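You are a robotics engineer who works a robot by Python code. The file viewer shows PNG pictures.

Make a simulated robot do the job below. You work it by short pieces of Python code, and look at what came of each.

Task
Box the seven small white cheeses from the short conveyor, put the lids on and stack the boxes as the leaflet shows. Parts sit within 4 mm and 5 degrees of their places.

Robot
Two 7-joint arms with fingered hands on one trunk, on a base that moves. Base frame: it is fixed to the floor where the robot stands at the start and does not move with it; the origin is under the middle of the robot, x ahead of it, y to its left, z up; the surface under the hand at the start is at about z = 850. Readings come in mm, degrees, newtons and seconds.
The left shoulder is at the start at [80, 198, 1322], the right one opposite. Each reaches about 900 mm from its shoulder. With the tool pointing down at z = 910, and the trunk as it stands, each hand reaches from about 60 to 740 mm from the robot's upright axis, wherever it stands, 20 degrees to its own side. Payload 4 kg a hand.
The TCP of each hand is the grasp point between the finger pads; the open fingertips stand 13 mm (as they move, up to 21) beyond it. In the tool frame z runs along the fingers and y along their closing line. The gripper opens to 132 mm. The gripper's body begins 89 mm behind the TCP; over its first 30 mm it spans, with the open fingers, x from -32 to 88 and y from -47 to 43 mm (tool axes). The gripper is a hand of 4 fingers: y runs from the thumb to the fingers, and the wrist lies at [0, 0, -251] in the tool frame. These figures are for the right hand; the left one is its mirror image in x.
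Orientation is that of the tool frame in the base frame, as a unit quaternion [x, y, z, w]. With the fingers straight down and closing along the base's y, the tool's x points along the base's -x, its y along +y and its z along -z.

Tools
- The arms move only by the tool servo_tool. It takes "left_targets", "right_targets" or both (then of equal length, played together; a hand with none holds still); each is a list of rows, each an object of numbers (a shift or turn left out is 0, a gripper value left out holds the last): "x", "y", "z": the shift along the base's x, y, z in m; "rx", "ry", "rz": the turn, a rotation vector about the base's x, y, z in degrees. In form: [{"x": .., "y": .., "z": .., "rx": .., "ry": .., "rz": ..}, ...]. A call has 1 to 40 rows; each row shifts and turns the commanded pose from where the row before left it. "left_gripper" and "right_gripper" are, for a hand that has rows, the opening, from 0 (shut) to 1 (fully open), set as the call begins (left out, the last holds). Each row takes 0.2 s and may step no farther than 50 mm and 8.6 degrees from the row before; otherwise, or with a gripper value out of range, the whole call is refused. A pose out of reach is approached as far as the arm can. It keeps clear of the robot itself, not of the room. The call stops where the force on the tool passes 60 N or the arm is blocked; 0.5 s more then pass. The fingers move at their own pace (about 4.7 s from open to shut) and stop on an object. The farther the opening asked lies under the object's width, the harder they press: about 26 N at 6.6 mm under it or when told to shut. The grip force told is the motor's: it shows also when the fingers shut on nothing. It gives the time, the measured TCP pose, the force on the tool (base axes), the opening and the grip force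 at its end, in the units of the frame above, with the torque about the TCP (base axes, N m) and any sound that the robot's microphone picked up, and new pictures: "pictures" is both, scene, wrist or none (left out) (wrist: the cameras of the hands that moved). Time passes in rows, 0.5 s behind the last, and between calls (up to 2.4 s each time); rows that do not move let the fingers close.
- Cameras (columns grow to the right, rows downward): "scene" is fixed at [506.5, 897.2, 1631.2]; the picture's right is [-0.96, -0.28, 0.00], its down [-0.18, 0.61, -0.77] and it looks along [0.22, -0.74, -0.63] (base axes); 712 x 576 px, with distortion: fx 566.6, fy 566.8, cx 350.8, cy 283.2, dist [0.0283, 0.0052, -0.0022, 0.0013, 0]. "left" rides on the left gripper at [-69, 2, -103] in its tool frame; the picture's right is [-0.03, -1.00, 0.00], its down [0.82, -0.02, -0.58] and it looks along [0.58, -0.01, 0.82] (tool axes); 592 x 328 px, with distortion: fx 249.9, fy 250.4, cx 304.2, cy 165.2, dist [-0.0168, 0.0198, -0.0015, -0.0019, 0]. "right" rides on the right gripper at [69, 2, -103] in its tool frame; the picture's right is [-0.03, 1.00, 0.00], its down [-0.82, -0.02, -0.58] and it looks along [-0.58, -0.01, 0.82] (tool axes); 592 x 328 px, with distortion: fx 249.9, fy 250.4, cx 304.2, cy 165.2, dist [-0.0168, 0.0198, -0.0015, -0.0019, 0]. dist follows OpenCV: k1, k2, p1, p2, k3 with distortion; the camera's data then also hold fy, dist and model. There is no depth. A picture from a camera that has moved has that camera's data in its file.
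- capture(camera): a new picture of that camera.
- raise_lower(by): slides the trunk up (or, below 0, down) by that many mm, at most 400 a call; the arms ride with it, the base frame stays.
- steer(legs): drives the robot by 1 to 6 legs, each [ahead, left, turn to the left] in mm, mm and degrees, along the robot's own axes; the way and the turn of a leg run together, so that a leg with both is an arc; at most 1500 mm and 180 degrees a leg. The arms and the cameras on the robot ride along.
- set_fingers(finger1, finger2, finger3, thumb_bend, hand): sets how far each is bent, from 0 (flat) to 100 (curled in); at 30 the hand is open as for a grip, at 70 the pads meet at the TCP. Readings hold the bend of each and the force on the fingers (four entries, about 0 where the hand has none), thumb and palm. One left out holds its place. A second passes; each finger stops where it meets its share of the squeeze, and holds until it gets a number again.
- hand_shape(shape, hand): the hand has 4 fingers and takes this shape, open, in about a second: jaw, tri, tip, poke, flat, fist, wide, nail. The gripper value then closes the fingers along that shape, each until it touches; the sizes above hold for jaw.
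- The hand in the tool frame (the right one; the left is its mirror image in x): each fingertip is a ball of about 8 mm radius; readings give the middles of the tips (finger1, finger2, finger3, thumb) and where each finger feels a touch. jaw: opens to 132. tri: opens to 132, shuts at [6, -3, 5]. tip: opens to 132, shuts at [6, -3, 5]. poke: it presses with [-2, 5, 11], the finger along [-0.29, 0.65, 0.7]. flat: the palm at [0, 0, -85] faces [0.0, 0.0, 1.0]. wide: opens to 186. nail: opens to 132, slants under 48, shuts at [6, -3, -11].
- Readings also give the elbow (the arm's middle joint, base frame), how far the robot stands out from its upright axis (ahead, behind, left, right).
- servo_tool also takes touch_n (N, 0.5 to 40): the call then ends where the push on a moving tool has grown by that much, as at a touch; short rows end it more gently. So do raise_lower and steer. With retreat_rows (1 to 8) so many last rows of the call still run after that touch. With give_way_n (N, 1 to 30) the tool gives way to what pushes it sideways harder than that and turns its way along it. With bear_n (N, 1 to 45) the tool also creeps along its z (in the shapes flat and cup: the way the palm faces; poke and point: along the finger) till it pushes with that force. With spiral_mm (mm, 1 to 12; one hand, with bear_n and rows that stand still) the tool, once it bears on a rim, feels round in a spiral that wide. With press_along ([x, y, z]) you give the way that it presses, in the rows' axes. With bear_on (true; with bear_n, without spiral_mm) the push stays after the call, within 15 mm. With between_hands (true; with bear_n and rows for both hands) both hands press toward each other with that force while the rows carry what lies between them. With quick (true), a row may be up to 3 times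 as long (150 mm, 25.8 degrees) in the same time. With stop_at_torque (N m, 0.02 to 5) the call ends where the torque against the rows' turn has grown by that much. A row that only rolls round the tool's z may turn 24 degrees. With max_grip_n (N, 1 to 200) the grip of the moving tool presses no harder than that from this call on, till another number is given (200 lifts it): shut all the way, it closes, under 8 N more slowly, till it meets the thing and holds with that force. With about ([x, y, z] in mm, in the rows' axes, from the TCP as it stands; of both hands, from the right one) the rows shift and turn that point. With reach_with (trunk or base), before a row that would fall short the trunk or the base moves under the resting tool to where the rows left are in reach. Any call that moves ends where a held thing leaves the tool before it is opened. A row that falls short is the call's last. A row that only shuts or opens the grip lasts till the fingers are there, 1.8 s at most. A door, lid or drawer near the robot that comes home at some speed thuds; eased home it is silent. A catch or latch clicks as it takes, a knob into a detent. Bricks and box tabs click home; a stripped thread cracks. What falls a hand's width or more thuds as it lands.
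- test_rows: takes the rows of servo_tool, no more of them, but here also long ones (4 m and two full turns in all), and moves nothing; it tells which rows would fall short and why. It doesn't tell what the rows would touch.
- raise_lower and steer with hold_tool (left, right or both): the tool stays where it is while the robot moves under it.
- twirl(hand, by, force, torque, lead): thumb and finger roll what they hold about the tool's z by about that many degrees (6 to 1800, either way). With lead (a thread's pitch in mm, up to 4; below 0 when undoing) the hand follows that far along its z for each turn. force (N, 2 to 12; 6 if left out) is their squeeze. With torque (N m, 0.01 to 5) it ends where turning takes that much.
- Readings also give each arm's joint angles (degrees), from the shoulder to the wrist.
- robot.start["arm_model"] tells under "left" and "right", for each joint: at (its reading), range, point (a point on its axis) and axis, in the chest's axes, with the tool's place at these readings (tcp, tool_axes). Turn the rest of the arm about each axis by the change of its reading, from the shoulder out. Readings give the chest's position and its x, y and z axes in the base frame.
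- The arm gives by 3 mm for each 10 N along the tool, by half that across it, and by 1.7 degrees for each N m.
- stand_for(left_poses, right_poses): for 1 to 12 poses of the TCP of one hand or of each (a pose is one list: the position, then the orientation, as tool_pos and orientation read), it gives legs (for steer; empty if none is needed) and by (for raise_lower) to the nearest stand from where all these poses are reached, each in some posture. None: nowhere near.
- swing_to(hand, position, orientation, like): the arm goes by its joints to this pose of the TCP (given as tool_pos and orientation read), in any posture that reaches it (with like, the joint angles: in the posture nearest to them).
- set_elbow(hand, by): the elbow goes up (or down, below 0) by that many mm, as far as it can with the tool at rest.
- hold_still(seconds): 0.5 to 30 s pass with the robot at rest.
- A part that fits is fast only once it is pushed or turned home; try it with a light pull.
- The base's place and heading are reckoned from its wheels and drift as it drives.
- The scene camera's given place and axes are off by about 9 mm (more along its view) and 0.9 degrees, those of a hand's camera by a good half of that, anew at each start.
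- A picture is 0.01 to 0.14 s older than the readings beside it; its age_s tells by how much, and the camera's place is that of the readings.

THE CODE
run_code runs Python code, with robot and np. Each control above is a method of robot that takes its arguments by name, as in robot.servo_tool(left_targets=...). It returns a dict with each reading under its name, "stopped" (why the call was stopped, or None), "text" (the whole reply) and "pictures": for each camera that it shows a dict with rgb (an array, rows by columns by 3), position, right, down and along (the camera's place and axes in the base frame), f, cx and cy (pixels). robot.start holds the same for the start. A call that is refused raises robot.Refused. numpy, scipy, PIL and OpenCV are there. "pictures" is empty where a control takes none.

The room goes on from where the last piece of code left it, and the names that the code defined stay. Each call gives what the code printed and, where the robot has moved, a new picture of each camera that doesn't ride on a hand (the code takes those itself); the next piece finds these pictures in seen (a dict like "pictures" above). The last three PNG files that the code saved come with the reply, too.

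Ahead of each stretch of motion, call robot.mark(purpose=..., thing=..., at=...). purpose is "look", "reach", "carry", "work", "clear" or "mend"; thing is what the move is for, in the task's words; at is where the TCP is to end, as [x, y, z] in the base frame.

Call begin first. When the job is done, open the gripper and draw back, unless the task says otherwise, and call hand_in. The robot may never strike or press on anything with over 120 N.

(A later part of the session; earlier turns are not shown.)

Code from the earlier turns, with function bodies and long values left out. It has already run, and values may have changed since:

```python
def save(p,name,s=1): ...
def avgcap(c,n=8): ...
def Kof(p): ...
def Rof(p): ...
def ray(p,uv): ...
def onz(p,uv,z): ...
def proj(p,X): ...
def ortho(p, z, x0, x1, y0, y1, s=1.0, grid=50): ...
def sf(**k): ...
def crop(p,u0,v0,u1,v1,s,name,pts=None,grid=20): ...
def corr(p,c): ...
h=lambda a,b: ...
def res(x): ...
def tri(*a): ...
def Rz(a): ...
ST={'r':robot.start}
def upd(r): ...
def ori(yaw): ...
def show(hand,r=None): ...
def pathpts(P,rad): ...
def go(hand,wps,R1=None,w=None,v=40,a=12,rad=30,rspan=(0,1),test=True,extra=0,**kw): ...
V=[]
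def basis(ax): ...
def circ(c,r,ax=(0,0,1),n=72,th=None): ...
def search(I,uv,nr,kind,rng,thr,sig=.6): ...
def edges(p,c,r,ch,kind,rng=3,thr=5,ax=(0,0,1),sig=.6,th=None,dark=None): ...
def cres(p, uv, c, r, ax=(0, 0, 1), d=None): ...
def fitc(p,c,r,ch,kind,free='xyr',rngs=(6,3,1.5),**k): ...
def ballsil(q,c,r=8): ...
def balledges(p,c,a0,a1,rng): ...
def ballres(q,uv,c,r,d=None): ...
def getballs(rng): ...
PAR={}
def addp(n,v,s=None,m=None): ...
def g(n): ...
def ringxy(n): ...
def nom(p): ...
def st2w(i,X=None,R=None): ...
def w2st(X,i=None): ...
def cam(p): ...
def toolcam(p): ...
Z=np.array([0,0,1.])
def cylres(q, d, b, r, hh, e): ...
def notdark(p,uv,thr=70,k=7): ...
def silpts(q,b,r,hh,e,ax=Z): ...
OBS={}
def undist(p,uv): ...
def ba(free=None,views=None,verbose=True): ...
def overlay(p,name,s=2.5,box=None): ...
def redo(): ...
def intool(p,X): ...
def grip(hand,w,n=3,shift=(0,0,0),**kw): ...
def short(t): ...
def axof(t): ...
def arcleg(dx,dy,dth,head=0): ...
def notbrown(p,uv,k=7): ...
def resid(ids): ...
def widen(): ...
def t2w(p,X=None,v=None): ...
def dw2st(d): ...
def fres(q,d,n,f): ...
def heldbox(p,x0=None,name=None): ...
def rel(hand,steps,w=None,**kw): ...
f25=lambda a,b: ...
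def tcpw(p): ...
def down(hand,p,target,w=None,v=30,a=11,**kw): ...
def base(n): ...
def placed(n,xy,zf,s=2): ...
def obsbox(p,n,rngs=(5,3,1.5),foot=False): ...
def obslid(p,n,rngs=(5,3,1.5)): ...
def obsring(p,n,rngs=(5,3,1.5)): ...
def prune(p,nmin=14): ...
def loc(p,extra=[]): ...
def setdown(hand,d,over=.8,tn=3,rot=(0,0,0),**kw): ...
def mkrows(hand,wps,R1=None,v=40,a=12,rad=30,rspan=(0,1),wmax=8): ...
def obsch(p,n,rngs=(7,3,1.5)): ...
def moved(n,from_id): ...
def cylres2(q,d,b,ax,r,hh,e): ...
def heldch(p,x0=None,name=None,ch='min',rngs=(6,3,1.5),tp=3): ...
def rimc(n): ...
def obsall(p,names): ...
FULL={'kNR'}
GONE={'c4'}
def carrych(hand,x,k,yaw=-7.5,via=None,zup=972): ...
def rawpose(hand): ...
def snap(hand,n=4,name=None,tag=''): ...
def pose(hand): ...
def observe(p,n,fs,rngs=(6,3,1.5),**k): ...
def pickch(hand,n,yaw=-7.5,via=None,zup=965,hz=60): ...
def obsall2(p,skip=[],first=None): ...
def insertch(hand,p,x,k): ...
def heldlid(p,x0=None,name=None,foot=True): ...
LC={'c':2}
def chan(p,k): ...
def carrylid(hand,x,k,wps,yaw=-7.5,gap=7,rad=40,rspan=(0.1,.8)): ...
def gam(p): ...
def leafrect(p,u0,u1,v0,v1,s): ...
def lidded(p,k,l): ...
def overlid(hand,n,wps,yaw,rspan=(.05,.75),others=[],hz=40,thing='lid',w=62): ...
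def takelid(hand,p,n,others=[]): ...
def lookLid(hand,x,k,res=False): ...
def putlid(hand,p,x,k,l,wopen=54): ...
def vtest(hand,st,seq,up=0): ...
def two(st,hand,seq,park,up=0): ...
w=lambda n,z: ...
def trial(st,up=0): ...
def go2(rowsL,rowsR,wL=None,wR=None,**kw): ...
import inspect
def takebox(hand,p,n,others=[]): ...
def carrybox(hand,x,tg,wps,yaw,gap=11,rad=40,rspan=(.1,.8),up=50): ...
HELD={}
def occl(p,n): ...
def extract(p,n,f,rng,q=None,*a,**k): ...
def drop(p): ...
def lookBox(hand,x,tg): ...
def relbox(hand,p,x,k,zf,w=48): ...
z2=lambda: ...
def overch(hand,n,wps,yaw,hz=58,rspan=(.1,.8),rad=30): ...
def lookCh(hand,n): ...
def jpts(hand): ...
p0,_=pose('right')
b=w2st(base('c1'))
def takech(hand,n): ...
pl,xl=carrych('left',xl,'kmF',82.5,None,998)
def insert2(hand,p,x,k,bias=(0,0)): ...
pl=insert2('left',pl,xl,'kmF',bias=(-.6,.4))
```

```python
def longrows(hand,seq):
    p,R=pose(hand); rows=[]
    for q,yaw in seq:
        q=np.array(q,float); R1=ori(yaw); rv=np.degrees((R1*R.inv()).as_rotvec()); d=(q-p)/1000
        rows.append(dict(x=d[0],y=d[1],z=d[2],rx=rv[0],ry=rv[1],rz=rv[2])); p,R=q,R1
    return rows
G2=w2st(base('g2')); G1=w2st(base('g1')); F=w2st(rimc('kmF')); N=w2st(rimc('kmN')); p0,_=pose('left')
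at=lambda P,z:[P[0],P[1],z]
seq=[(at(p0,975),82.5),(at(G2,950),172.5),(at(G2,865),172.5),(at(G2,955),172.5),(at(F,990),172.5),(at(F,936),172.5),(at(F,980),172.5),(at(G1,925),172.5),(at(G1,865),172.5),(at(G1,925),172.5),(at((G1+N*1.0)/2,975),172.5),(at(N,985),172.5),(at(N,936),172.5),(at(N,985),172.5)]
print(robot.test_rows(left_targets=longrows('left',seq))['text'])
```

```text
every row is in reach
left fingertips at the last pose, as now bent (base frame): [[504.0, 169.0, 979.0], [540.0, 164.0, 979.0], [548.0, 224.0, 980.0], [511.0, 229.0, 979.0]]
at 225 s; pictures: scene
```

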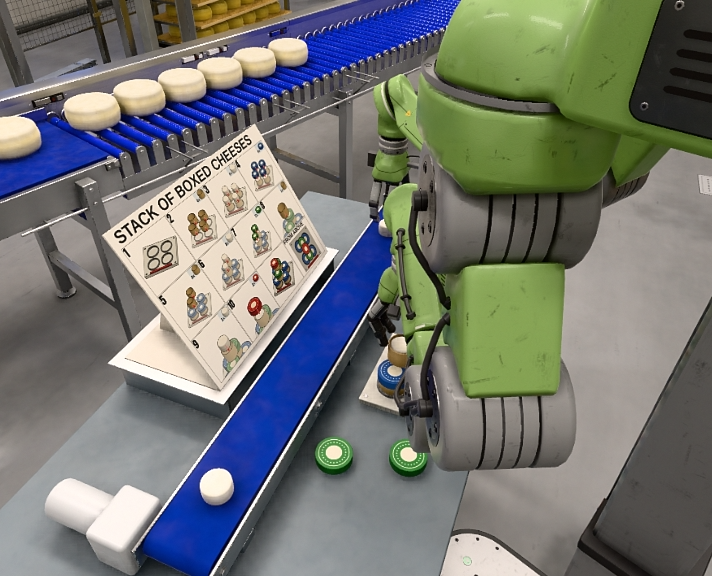

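```python
LC['c']=1
p0,_=pose('left')
pl=overlid('left','g2',[at(p0,985),at(G2,965)],172.5,rspan=(.12,.8),others=['g1'],hz=42)
print(jpts('left').round())
xr=takech('right','c1')
```

```text
t 228.7 stop None | pos [666.2, 388.2, 892.1] rot [172.78   0.11   0.01] F [0.6, -0.3, 0.0] w 61.2 gf 0.1 ff [0.1, 0.1, 0.1, 0.0, 0.0, 0.0] chest [331.3, 362.7, 1416.5]
    left joints allow a turn about the tool's z of: [250.0, -100.0]
view 109 over g2
  no 109 g2 lout 8
Traceback (most recent call last):
  File "code101", line 3, in <module>
    pl=overlid('left','g2',[at(p0,985),at(G2,965)],172.5,rspan=(.12,.8),others=['g1'],hz=42)
  File "code66", line 5, in overlid
    p=snap(hand,4,None,'over '+n); obslid(p,n,(8,3,1.5)); obsall(p,others); loc(p); d=base(n)-tcpw(p); print('over',d); overlay(p,'c.png')
                                                                            ~~~^^^
  File "code33", line 5, in loc
    prune(p); widen(); ba(free=['v%d'%p['id']]+extra,views=[p['id']])
                       ~~^^^^^^^^^^^^^^^^^^^^^^^^^^^^^^^^^^^^^^^^^^^^
  File "code14", line 139, in ba
    if np.abs(dx).max()<.02: break
       ~~~~~~~~~~~~~~^^
ValueError: zero-size array to reduction operation maximum which has no identity
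at 229 s; pictures: scene
```

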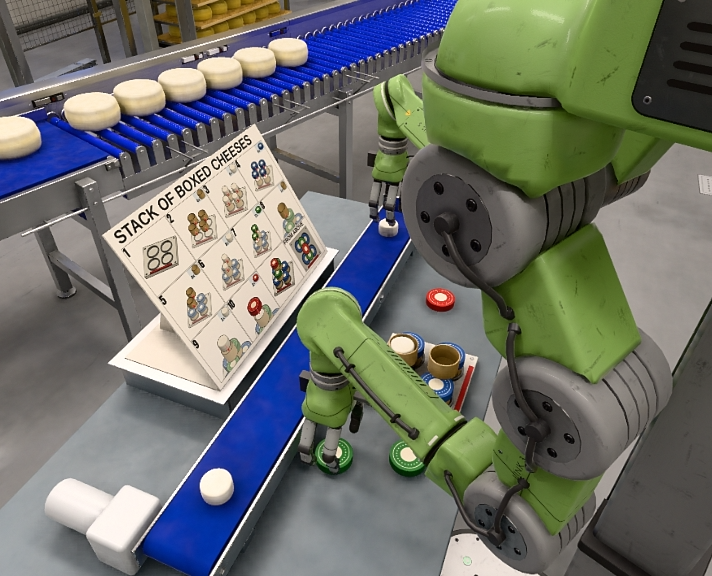

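```python
pl=V[109]; save(pl,'a.png',2.5); print(jpts('left').round())
```

```text
[[ 489.  504. 1517.]
 [ 489.  504. 1417.]
 [ 403.  561. 1285.]
 [ 410.  557. 1113.]
 [ 495.  500. 1099.]
 [ 664.  388. 1144.]
 [ 664.  387. 1074.]
 [ 664.  387.  893.]]
at 229 s; pictures: a.png
```

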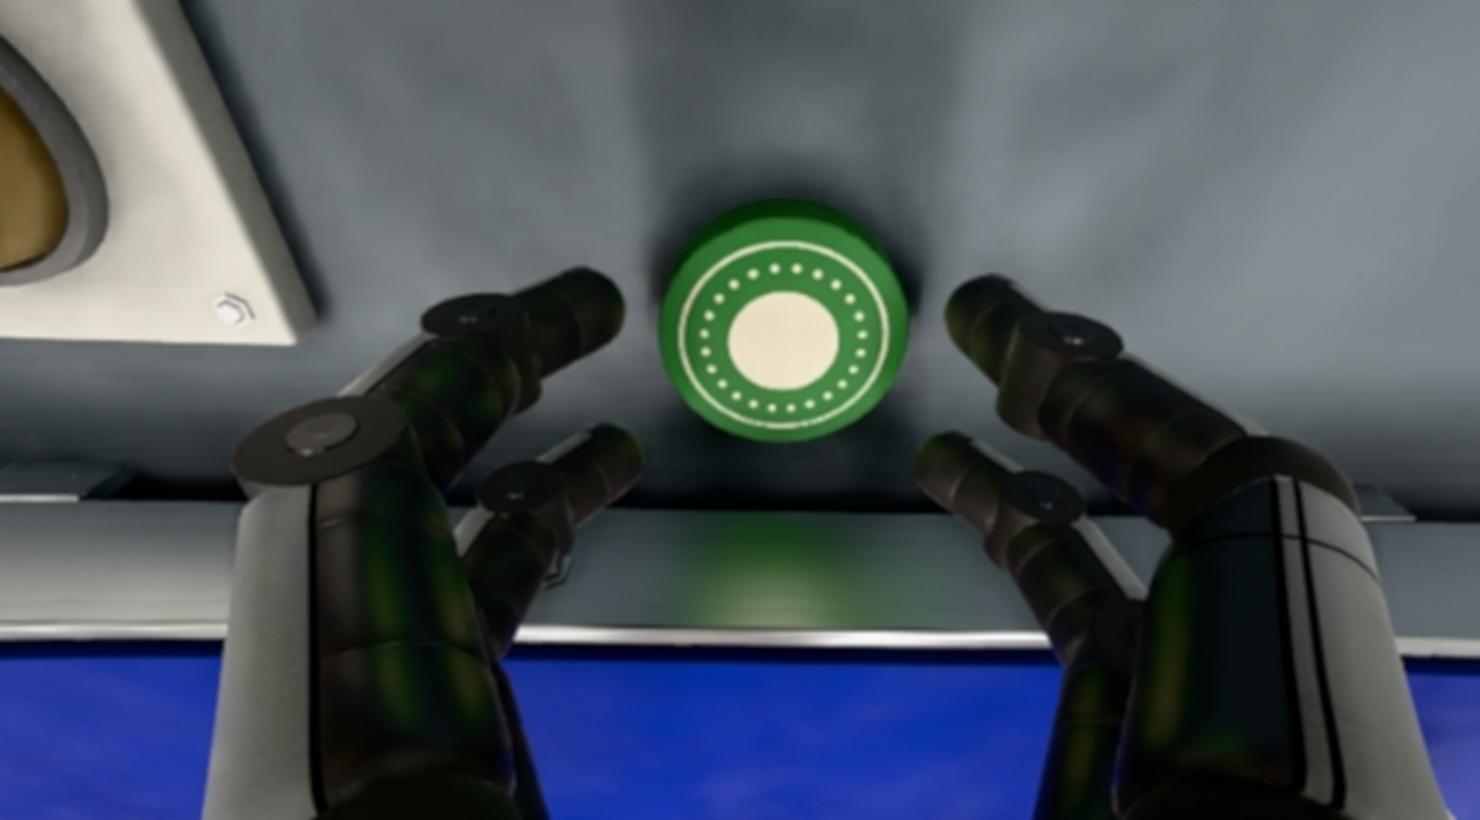

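```python
def obslid(p,n,rngs=(5,3,1.5)):
    s=observe(p,n,['lout','l1'],rngs)
    if s is None: s=observe(p,n,['l1'],(min(rngs[0],4.5),2,1.3),minn=16)
    return s
obslid(pl,'g2',(8,3,1.5)); loc(pl); print(base('g2')-tcpw(pl)); resid([109])
xr=takech('right','c1')
```

```text
no 109 g2 lout 8
cost 23.2 prior 2.5
  v109 [ 0.85 -0.63  1.15  0.   -0.01 -0.  ] +- [0.08 0.06 0.15 0.08 0.08 0.08]
[  0.09   0.92 -42.72]
(109, 'g2', 'l1') 72 m -0.00 s 0.06
view 110 over c1
cost 21.6 prior 1.0
  v110 [ 0.52  0.07  0.86 -0.   -0.   -0.  ] +- [0.23 0.13 0.45 0.08 0.08 0.08]
over [  0.37  -0.64 -58.02]
t 230.4 stop None | pos [706.7, -180.1, 934.7] rot [-7.11 -0.23 -0.01] F [0.0, 0.1, 0.2] w 47.2 gf 0.0 ff [0.0, 0.1, 0.1, 0.1, 0.0, 0.0] chest [331.2, 362.7, 1416.5]
    right joints allow a turn about the tool's z of: [160.0, -190.0]
view 111 around c1
cost 23.8 prior 2.9
  v111 [ 0.52  1.44  0.72  0.   -0.   -0.  ] +- [0.19 0.1  0.32 0.08 0.08 0.08]
corr [-0.24  0.04 -0.9 ]
t 232.4 stop None | pos [707.8, -177.9, 933.6] rot [-7.11 -0.23 -0.01] F [-1.4, -0.3, 0.2] w 26.8 gf 3.0 ff [2.4, 2.7, 2.0, 0.0, 3.5, 0.1] chest [331.2, 362.7, 1416.5]
    left_mean force: [0.03, 0.16, 0.0]
    right_mean force: [0.28, 0.16, 0.43]
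    right_touch: [[14.4, 17.5, 5.0], [-14.0, 16.0, 4.9], [-12.5, -17.3, 4.7], [15.0, -15.1, 5.6]]
    right joints allow a turn about the tool's z of: [160.0, -190.0]
   tips [[17.5, 21.9, 5.6], [-17.2, 21.7, 4.4], [-18.1, -21.1, 5.3], [18.9, -20.4, 4.9]]
view 112 c1 held
held cheese [-0.37  0.28 24.16  0.07 -0.43] n 50 rms 0.17
at 232 s; pictures: scene, a.png, c.png, b.png
```

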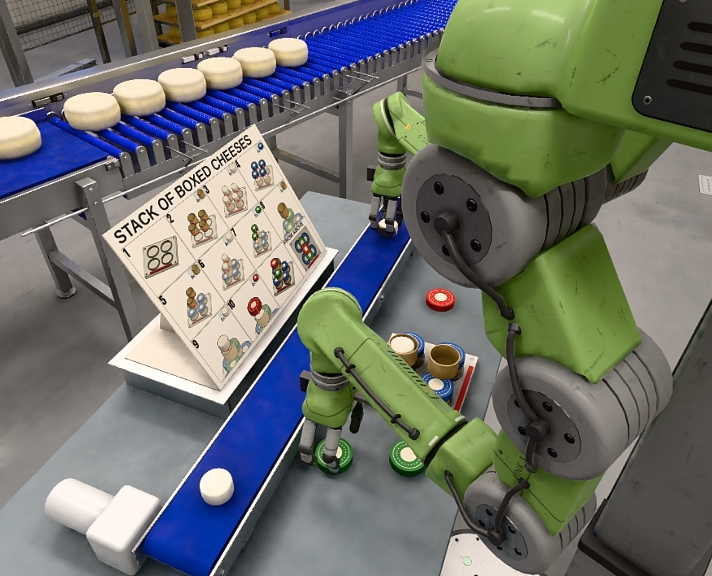

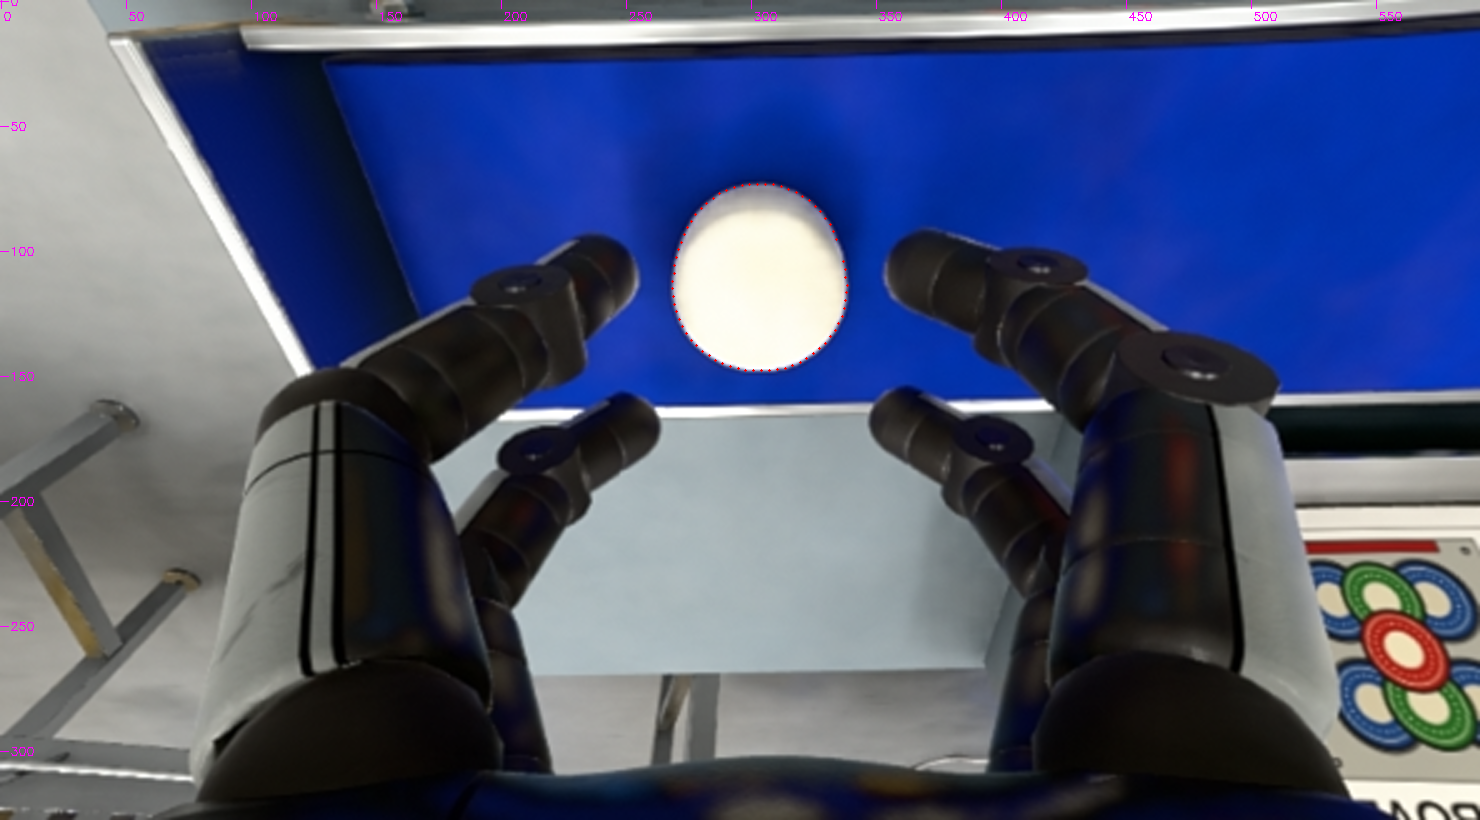

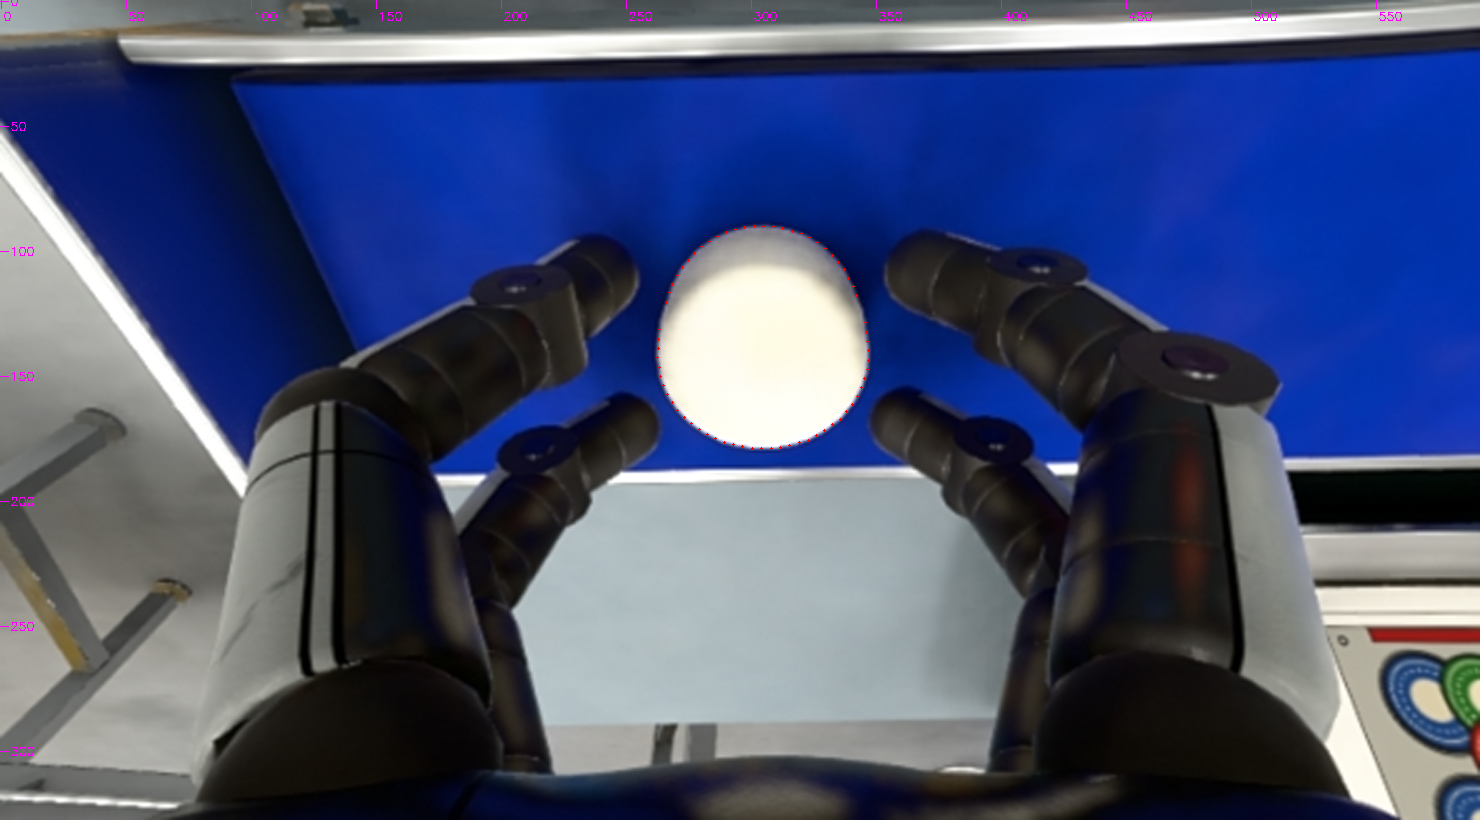

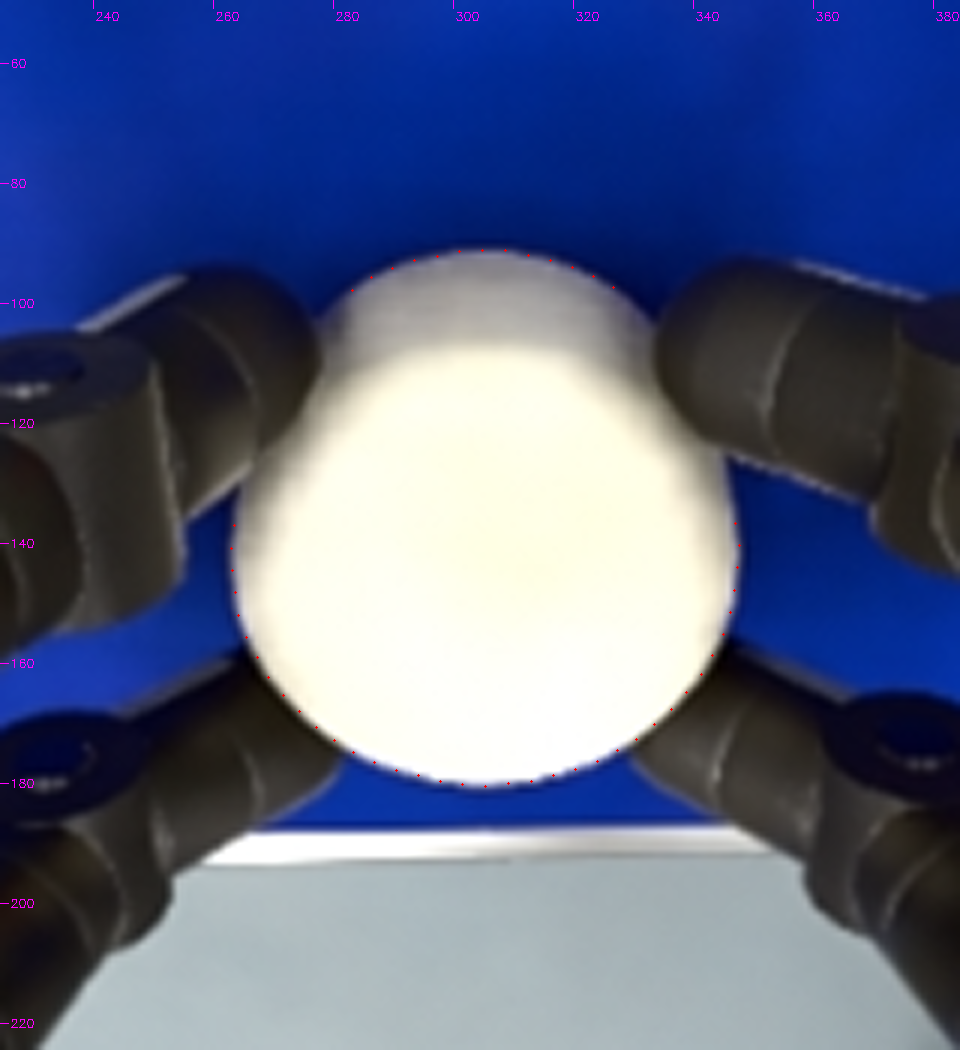

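```python
pr,xr=carrych('right',xr,'kmN',-7.5,None,998); resid([pr['id']])
```

```text
t 237.1 stop None | pos [526.7, 196.2, 967.8] rot [-7.45 -0.11 -0.12] F [0.5, -0.2, -0.8] w 25.9 gf 3.5 ff [2.6, 2.5, 1.8, 0.1, 3.1, 0.0] chest [331.2, 364.3, 1416.8]
    right_touch: [[13.9, 17.1, 5.1], [-13.9, 16.8, 5.2], [-13.1, -17.7, 5.2], [15.1, -15.8, 4.8]]
    right joints allow a turn about the tool's z of: [130.0, -230.0]
view 113 cheese low
held cheese [-0.46  0.36 24.61  0.02 -0.39] n 50 rms 0.26
  no 113 lFR lout 9
  no 113 lFL lout 6
cost 48.7 prior 2.8
  v113 [-1.09 -0.21 -0.16  0.    0.07 -0.07] +- [0.07 0.07 0.07 0.02 0.04 0.02]
to go [ -0.34   0.7  -10.09] [-0.29  0.12 57.3 ]
(113, 'red', 'lout') 56 m -0.08 s 0.10
(113, 'red', 'l1') 72 m -0.03 s 0.06
(113, 'g1', 'lout') 42 m -0.04 s 0.18
(113, 'g1', 'l1') 72 m 0.01 s 0.04
(113, 'g2', 'lout') 16 m -0.06 s 0.14
(113, 'g2', 'l1') 36 m 0.00 s 0.06
(113, 'lFR', 'l1') 17 m 0.10 s 0.18
(113, 'lNR', 'lout') 14 m 0.01 s 0.23
(113, 'lNR', 'l1') 28 m 0.09 s 0.06
(113, 'lFL', 'l1') 17 m -0.16 s 0.14
(113, 'lNL', 'l1') 26 m 0.01 s 0.14
at 237 s; pictures: scene, b.png, a.png
```

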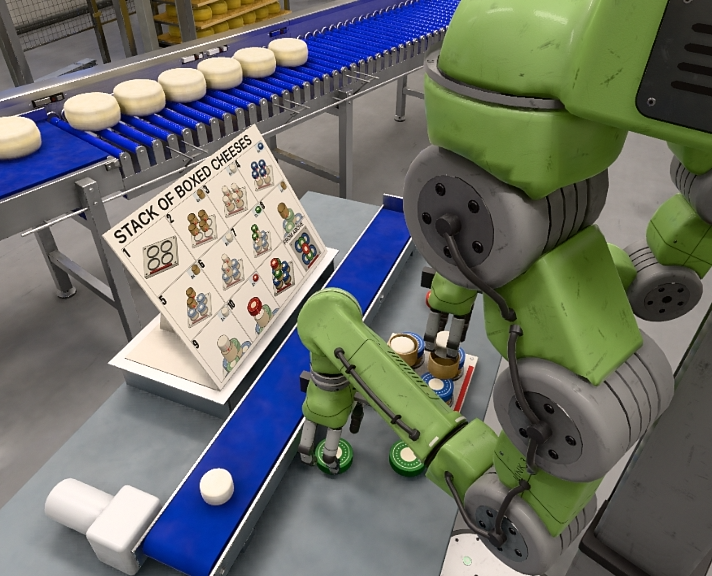

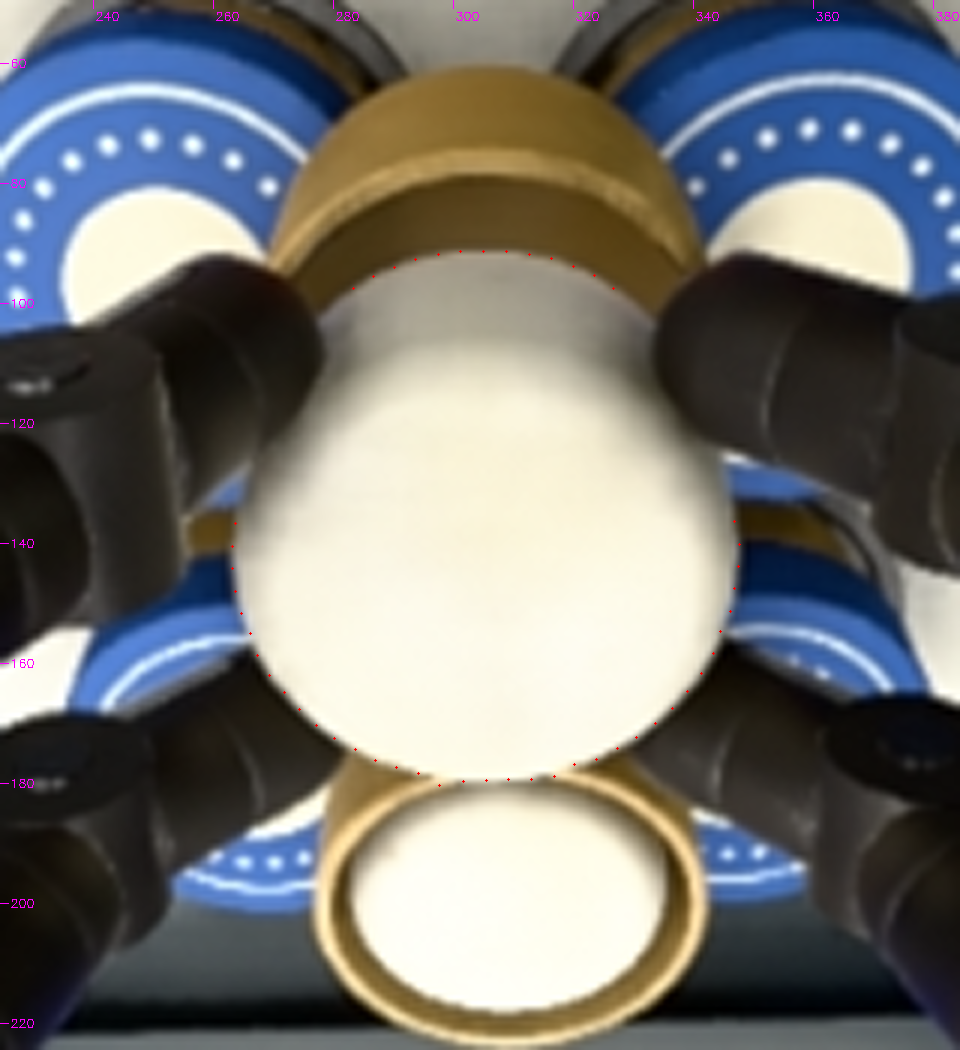

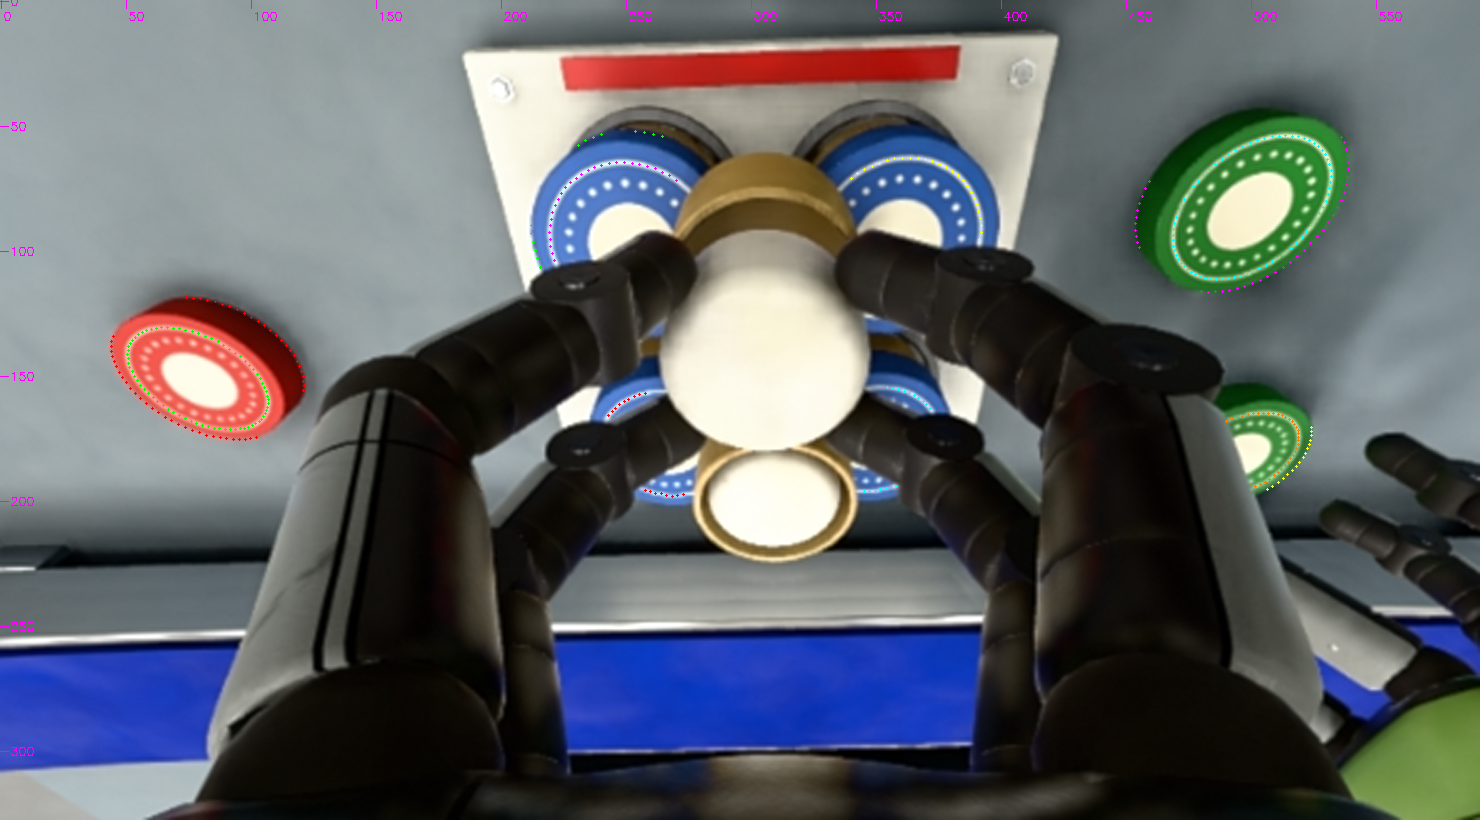

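```python
def insert2(hand,p,x,k,bias=(0,0),top=15.5):
    d=dw2st(rimc(k)-t2w(p,x[:3])); assert np.hypot(*d[:2])<5
    h=-d[2]+.5; c=(d[:2]-bias)*.8
    rel(hand,[(c[0],c[1],-h*.55),(0,0,-h*.45)],touch_n=3)
    p=snap(hand,4,None,'cheese at rim'); obsall2(p,[k]); d=dw2st(rimc(k)-t2w(p,x[:3])); print('at rim',d)
    assert np.hypot(*d[:2])<2.5
    h=-d[2]+(x[2]-top); c=d[:2]*(.6 if np.hypot(*d[:2])>.6 else 0)
    rel(hand,[(c[0],c[1],-h*.3),(0,0,-h*.45),(0,0,-h*.25)],touch_n=3)
    p=snap(hand,4,None,'cheese in'); obsall2(p,[k])
    e=rimc(k)-t2w(p,x[:3]); print('in by',e); overlay(p,'a.png')
    assert e[2]>5.5 and np.hypot(*e[:2])<2.2
    robot.mark(purpose='clear',thing='cheese',at=list(pose(hand)[0].round()))
    rel(hand,[(0,0,.5),(0,0,0)],w=44); FULL.add(k); HELD.pop(hand,None)
    p=snap(hand,4,None,'cheese released'); obsall2(p,[k]); old=base(k)
    moved(k,p['id']); obsbox(p,k,(2.5,1.5),foot=True); loc(p,[k]); print('box moved',base(k)-old); resid([p['id']]); overlay(p,'c.png'); return p
pr=insert2('right',pr,xr,'kmN',bias=(-.3,-.4))
```

```text
t 238.0 stop None | pos [525.3, 196.2, 955.9] rot [-7.45 -0.11 -0.12] F [-0.7, -0.1, -0.5] w 25.9 gf 2.9 ff [2.6, 2.5, 1.7, 0.0, 3.1, 0.0] chest [331.7, 364.1, 1419.4]
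    right_touch: [[13.8, 17.6, 5.8], [-14.0, 15.9, 4.9], [-12.5, -17.1, 5.1], [14.9, -15.7, 5.0]]
    right joints allow a turn about the tool's z of: [130.0, -230.0]
view 114 cheese at rim
  no 114 lFR lout 11
  no 114 lFR l1 13
  no 114 lFL lout 8
  no 114 lFL l1 7
cost 37.5 prior 2.4
cost 137.0 prior 2.6
  v114 [ 0.89 -0.23  0.26  0.01  0.08 -0.07] +- [0.06 0.06 0.06 0.02 0.04 0.02]
at rim [-0.82  0.23  0.85]
t 238.9 stop None | pos [525.5, 197.4, 946.9] rot [-7.45  0.01 -0.11] F [-0.4, 0.3, 0.0] w 25.9 gf 3.4 ff [2.6, 2.5, 1.8, 0.0, 3.1, 0.0] chest [331.6, 364.1, 1419.3]
    right_touch: [[14.5, 17.6, 5.2], [-13.6, 16.0, 4.6], [-12.4, -17.5, 5.2], [15.7, -16.3, 5.2]]
    right joints allow a turn about the tool's z of: [130.0, -240.0]
view 115 cheese in
  no 115 lFL lout 11
  no 115 lFL l1 9
cost 40.3 prior 3.6
cost 142.9 prior 3.1
  v115 [-0.54 -0.31  0.8   0.06  0.09 -0.03] +- [0.05 0.06 0.06 0.02 0.04 0.02]
in by [ 0.94 -0.31  8.77]
t 240.4 stop None | pos [525.3, 197.6, 947.9] rot [-7.45 -0.11 -0.12] F [1.2, -0.5, -0.8] w 44.6 gf 0.0 ff [0.0, 0.1, 0.1, 0.0, 0.0, 0.0] chest [331.6, 364.2, 1419.3]
    right joints allow a turn about the tool's z of: [130.0, -240.0]
view 116 cheese released
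cost 64.6 prior 5.4
cost 153.7 prior 5.6
  v116 [ 0.26 -0.07  1.37  0.07  0.1   0.1 ] +- [0.05 0.06 0.06 0.02 0.04 0.02]
cost 159.6 prior 5.7
  v116 [ 0.25 -0.07  1.39  0.07  0.1   0.1 ] +- [0.05 0.05 0.06 0.02 0.04 0.02]
  kmN [523.29 194.36] +- [0.08 0.08]
box moved [0.1  0.15 0.  ]
(116, 'red', 'lout') 52 m -0.07 s 0.16
(116, 'red', 'l1') 72 m -0.02 s 0.13
(116, 'g1', 'lout') 42 m 0.01 s 0.13
(116, 'g1', 'l1') 72 m -0.01 s 0.12
(116, 'g2', 'lout') 16 m -0.06 s 0.12
(116, 'g2', 'l1') 31 m 0.03 s 0.05
(116, 'lFR', 'l1') 21 m 0.05 s 0.32
(116, 'lNR', 'lout') 18 m -0.10 s 0.27
(116, 'lNR', 'l1') 31 m -0.03 s 0.14
(116, 'lFL', 'l1') 15 m -0.07 s 0.13
(116, 'lNL', 'l1') 29 m 0.07 s 0.23
(116, 'kmF', 'rimin') 71 m -0.25 s 0.94
(116, 'kmN', 'rimin') 52 m -0.21 s 0.22
(116, 'kmN', 'foot') 14 m 0.20 s 0.19
at 240 s; pictures: scene, a.png, c.png
```

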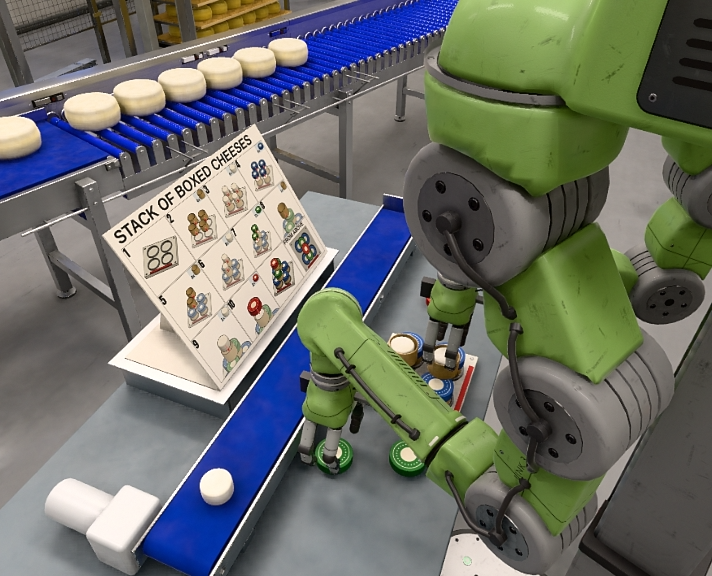

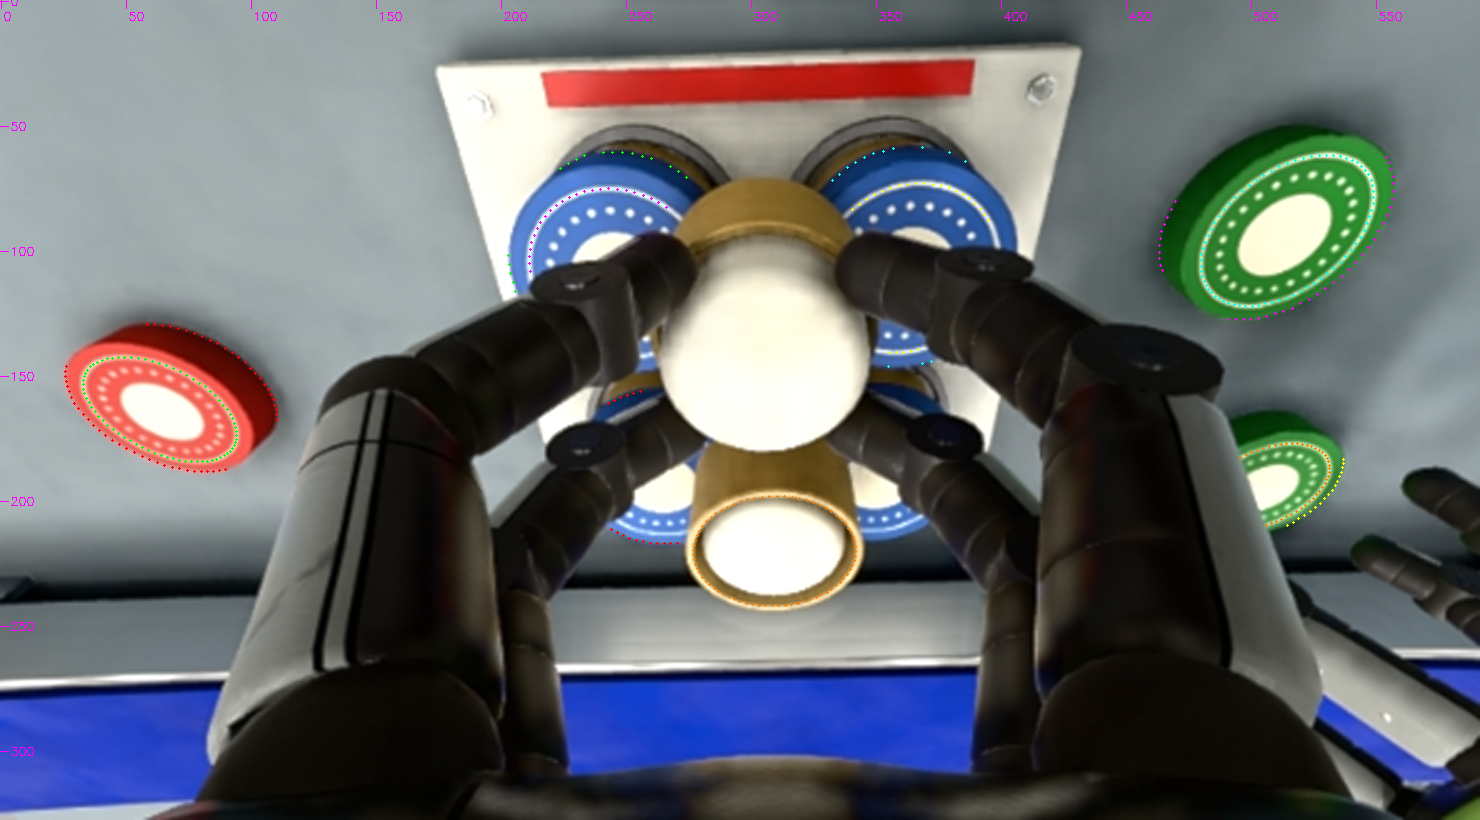

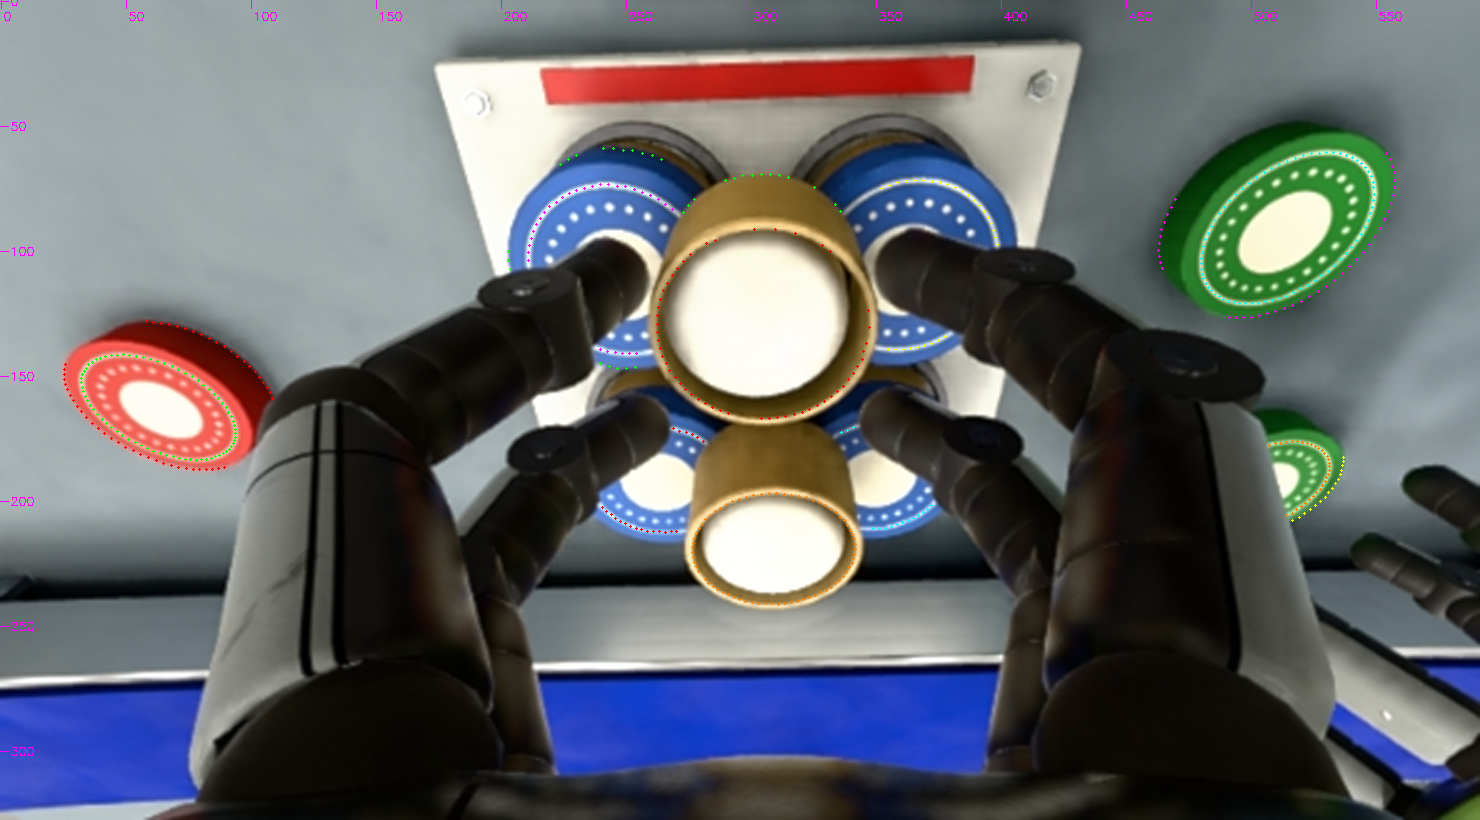

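```python
for n in ['lFL','lFR']: moved(n,108)
sv={n:PAR[n].copy() for n in ['kmF','lFL','lFR']}
ba(free=['kmF','v114','v115','v116'],views=[114,115,116]); resid([116]); a=PAR['kmF'].copy()
ba(free=['kmF','lFL','lFR','v108'],views=[108]); resid([108]); b=PAR['kmF'].copy()
ba(free=['kmF','lFL','lFR','kmN','v108','v114','v115','v116'],views=[108,114,115,116]); resid([108,116])
print(sv)
crop(V[108],250,70,375,205,8,'a.png',[proj(cam(V[108]),circ(rimc('kmF'),g('rbi'))) if False else OBS[(108,'kmF','rimin')][1]])
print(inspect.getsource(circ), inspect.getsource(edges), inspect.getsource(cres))
```

```text
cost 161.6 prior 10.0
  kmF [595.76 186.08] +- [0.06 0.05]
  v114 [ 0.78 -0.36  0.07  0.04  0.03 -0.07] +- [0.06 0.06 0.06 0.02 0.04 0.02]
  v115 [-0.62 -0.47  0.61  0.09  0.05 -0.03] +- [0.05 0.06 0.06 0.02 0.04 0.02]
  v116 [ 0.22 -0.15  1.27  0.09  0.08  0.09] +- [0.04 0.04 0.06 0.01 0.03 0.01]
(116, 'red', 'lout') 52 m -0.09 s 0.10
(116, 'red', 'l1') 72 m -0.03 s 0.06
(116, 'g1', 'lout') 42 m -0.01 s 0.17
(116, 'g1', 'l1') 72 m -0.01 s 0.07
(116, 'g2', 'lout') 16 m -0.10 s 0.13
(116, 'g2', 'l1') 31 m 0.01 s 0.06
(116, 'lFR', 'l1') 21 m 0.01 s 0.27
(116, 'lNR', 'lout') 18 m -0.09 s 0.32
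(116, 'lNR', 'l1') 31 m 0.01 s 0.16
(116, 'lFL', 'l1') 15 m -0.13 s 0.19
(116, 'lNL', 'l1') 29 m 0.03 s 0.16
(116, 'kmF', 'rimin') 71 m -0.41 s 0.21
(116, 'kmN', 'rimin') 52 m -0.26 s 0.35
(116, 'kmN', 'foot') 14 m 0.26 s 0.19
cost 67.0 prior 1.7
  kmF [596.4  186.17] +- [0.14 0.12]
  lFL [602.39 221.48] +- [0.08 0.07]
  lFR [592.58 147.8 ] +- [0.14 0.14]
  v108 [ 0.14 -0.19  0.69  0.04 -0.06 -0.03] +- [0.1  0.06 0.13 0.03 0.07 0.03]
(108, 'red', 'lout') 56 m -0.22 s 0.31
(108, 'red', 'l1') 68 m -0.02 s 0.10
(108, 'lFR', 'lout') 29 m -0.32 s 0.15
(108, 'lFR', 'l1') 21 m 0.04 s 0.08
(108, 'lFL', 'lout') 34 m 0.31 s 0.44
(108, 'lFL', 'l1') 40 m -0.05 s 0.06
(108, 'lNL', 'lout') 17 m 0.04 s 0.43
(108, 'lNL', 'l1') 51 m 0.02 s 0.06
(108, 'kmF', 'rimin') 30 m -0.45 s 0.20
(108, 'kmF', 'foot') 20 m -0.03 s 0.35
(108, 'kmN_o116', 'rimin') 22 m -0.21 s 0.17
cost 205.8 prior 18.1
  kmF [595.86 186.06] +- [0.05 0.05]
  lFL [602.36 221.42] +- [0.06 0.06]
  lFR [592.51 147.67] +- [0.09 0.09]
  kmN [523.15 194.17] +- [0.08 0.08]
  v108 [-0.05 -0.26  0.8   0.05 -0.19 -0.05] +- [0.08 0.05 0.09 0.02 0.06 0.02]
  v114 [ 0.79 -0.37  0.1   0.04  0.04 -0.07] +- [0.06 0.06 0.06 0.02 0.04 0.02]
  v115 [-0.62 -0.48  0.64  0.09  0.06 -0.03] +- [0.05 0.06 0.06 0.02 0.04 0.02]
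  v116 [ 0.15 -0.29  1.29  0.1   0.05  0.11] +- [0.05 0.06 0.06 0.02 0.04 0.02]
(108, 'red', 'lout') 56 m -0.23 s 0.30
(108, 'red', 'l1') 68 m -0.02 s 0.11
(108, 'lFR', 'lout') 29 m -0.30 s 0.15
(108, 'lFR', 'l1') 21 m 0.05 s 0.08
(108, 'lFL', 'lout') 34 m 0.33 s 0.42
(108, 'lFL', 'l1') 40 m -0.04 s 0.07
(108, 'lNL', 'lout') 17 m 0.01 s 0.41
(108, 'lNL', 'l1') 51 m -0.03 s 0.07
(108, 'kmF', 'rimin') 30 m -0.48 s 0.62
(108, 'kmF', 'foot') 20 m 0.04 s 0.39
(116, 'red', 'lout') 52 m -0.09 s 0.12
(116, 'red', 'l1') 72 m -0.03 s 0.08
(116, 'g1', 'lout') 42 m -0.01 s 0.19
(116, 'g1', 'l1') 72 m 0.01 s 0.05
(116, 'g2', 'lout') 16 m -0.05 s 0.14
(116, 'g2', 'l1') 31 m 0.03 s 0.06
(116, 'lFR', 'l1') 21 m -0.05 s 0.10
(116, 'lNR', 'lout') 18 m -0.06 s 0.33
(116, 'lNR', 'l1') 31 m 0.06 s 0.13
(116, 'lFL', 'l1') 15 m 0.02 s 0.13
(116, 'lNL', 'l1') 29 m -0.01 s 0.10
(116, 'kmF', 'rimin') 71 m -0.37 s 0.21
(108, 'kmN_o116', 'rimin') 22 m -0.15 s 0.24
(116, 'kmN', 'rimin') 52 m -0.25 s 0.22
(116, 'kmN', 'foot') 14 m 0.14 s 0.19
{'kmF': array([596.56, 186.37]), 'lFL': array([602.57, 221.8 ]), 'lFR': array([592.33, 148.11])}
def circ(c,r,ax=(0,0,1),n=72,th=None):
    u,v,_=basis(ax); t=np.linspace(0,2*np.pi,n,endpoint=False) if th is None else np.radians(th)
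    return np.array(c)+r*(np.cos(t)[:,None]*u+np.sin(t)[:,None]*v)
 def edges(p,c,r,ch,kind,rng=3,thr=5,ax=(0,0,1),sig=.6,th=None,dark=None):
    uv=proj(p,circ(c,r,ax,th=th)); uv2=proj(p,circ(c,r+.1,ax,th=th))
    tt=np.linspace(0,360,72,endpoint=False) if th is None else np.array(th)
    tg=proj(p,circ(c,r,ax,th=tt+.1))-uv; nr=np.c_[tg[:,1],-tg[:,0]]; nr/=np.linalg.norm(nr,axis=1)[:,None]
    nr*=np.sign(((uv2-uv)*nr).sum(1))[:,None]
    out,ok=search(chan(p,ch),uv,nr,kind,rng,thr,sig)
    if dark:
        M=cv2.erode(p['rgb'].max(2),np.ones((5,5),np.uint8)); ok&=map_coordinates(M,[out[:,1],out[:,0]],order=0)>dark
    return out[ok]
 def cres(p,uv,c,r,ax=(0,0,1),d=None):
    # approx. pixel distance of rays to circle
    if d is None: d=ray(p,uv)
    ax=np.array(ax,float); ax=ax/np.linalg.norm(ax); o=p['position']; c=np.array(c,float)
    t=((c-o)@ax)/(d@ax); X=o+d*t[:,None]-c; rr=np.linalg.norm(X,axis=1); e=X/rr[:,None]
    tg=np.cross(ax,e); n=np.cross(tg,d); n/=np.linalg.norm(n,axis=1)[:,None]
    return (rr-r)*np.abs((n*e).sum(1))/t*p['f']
at 240 s; pictures: a.png
```

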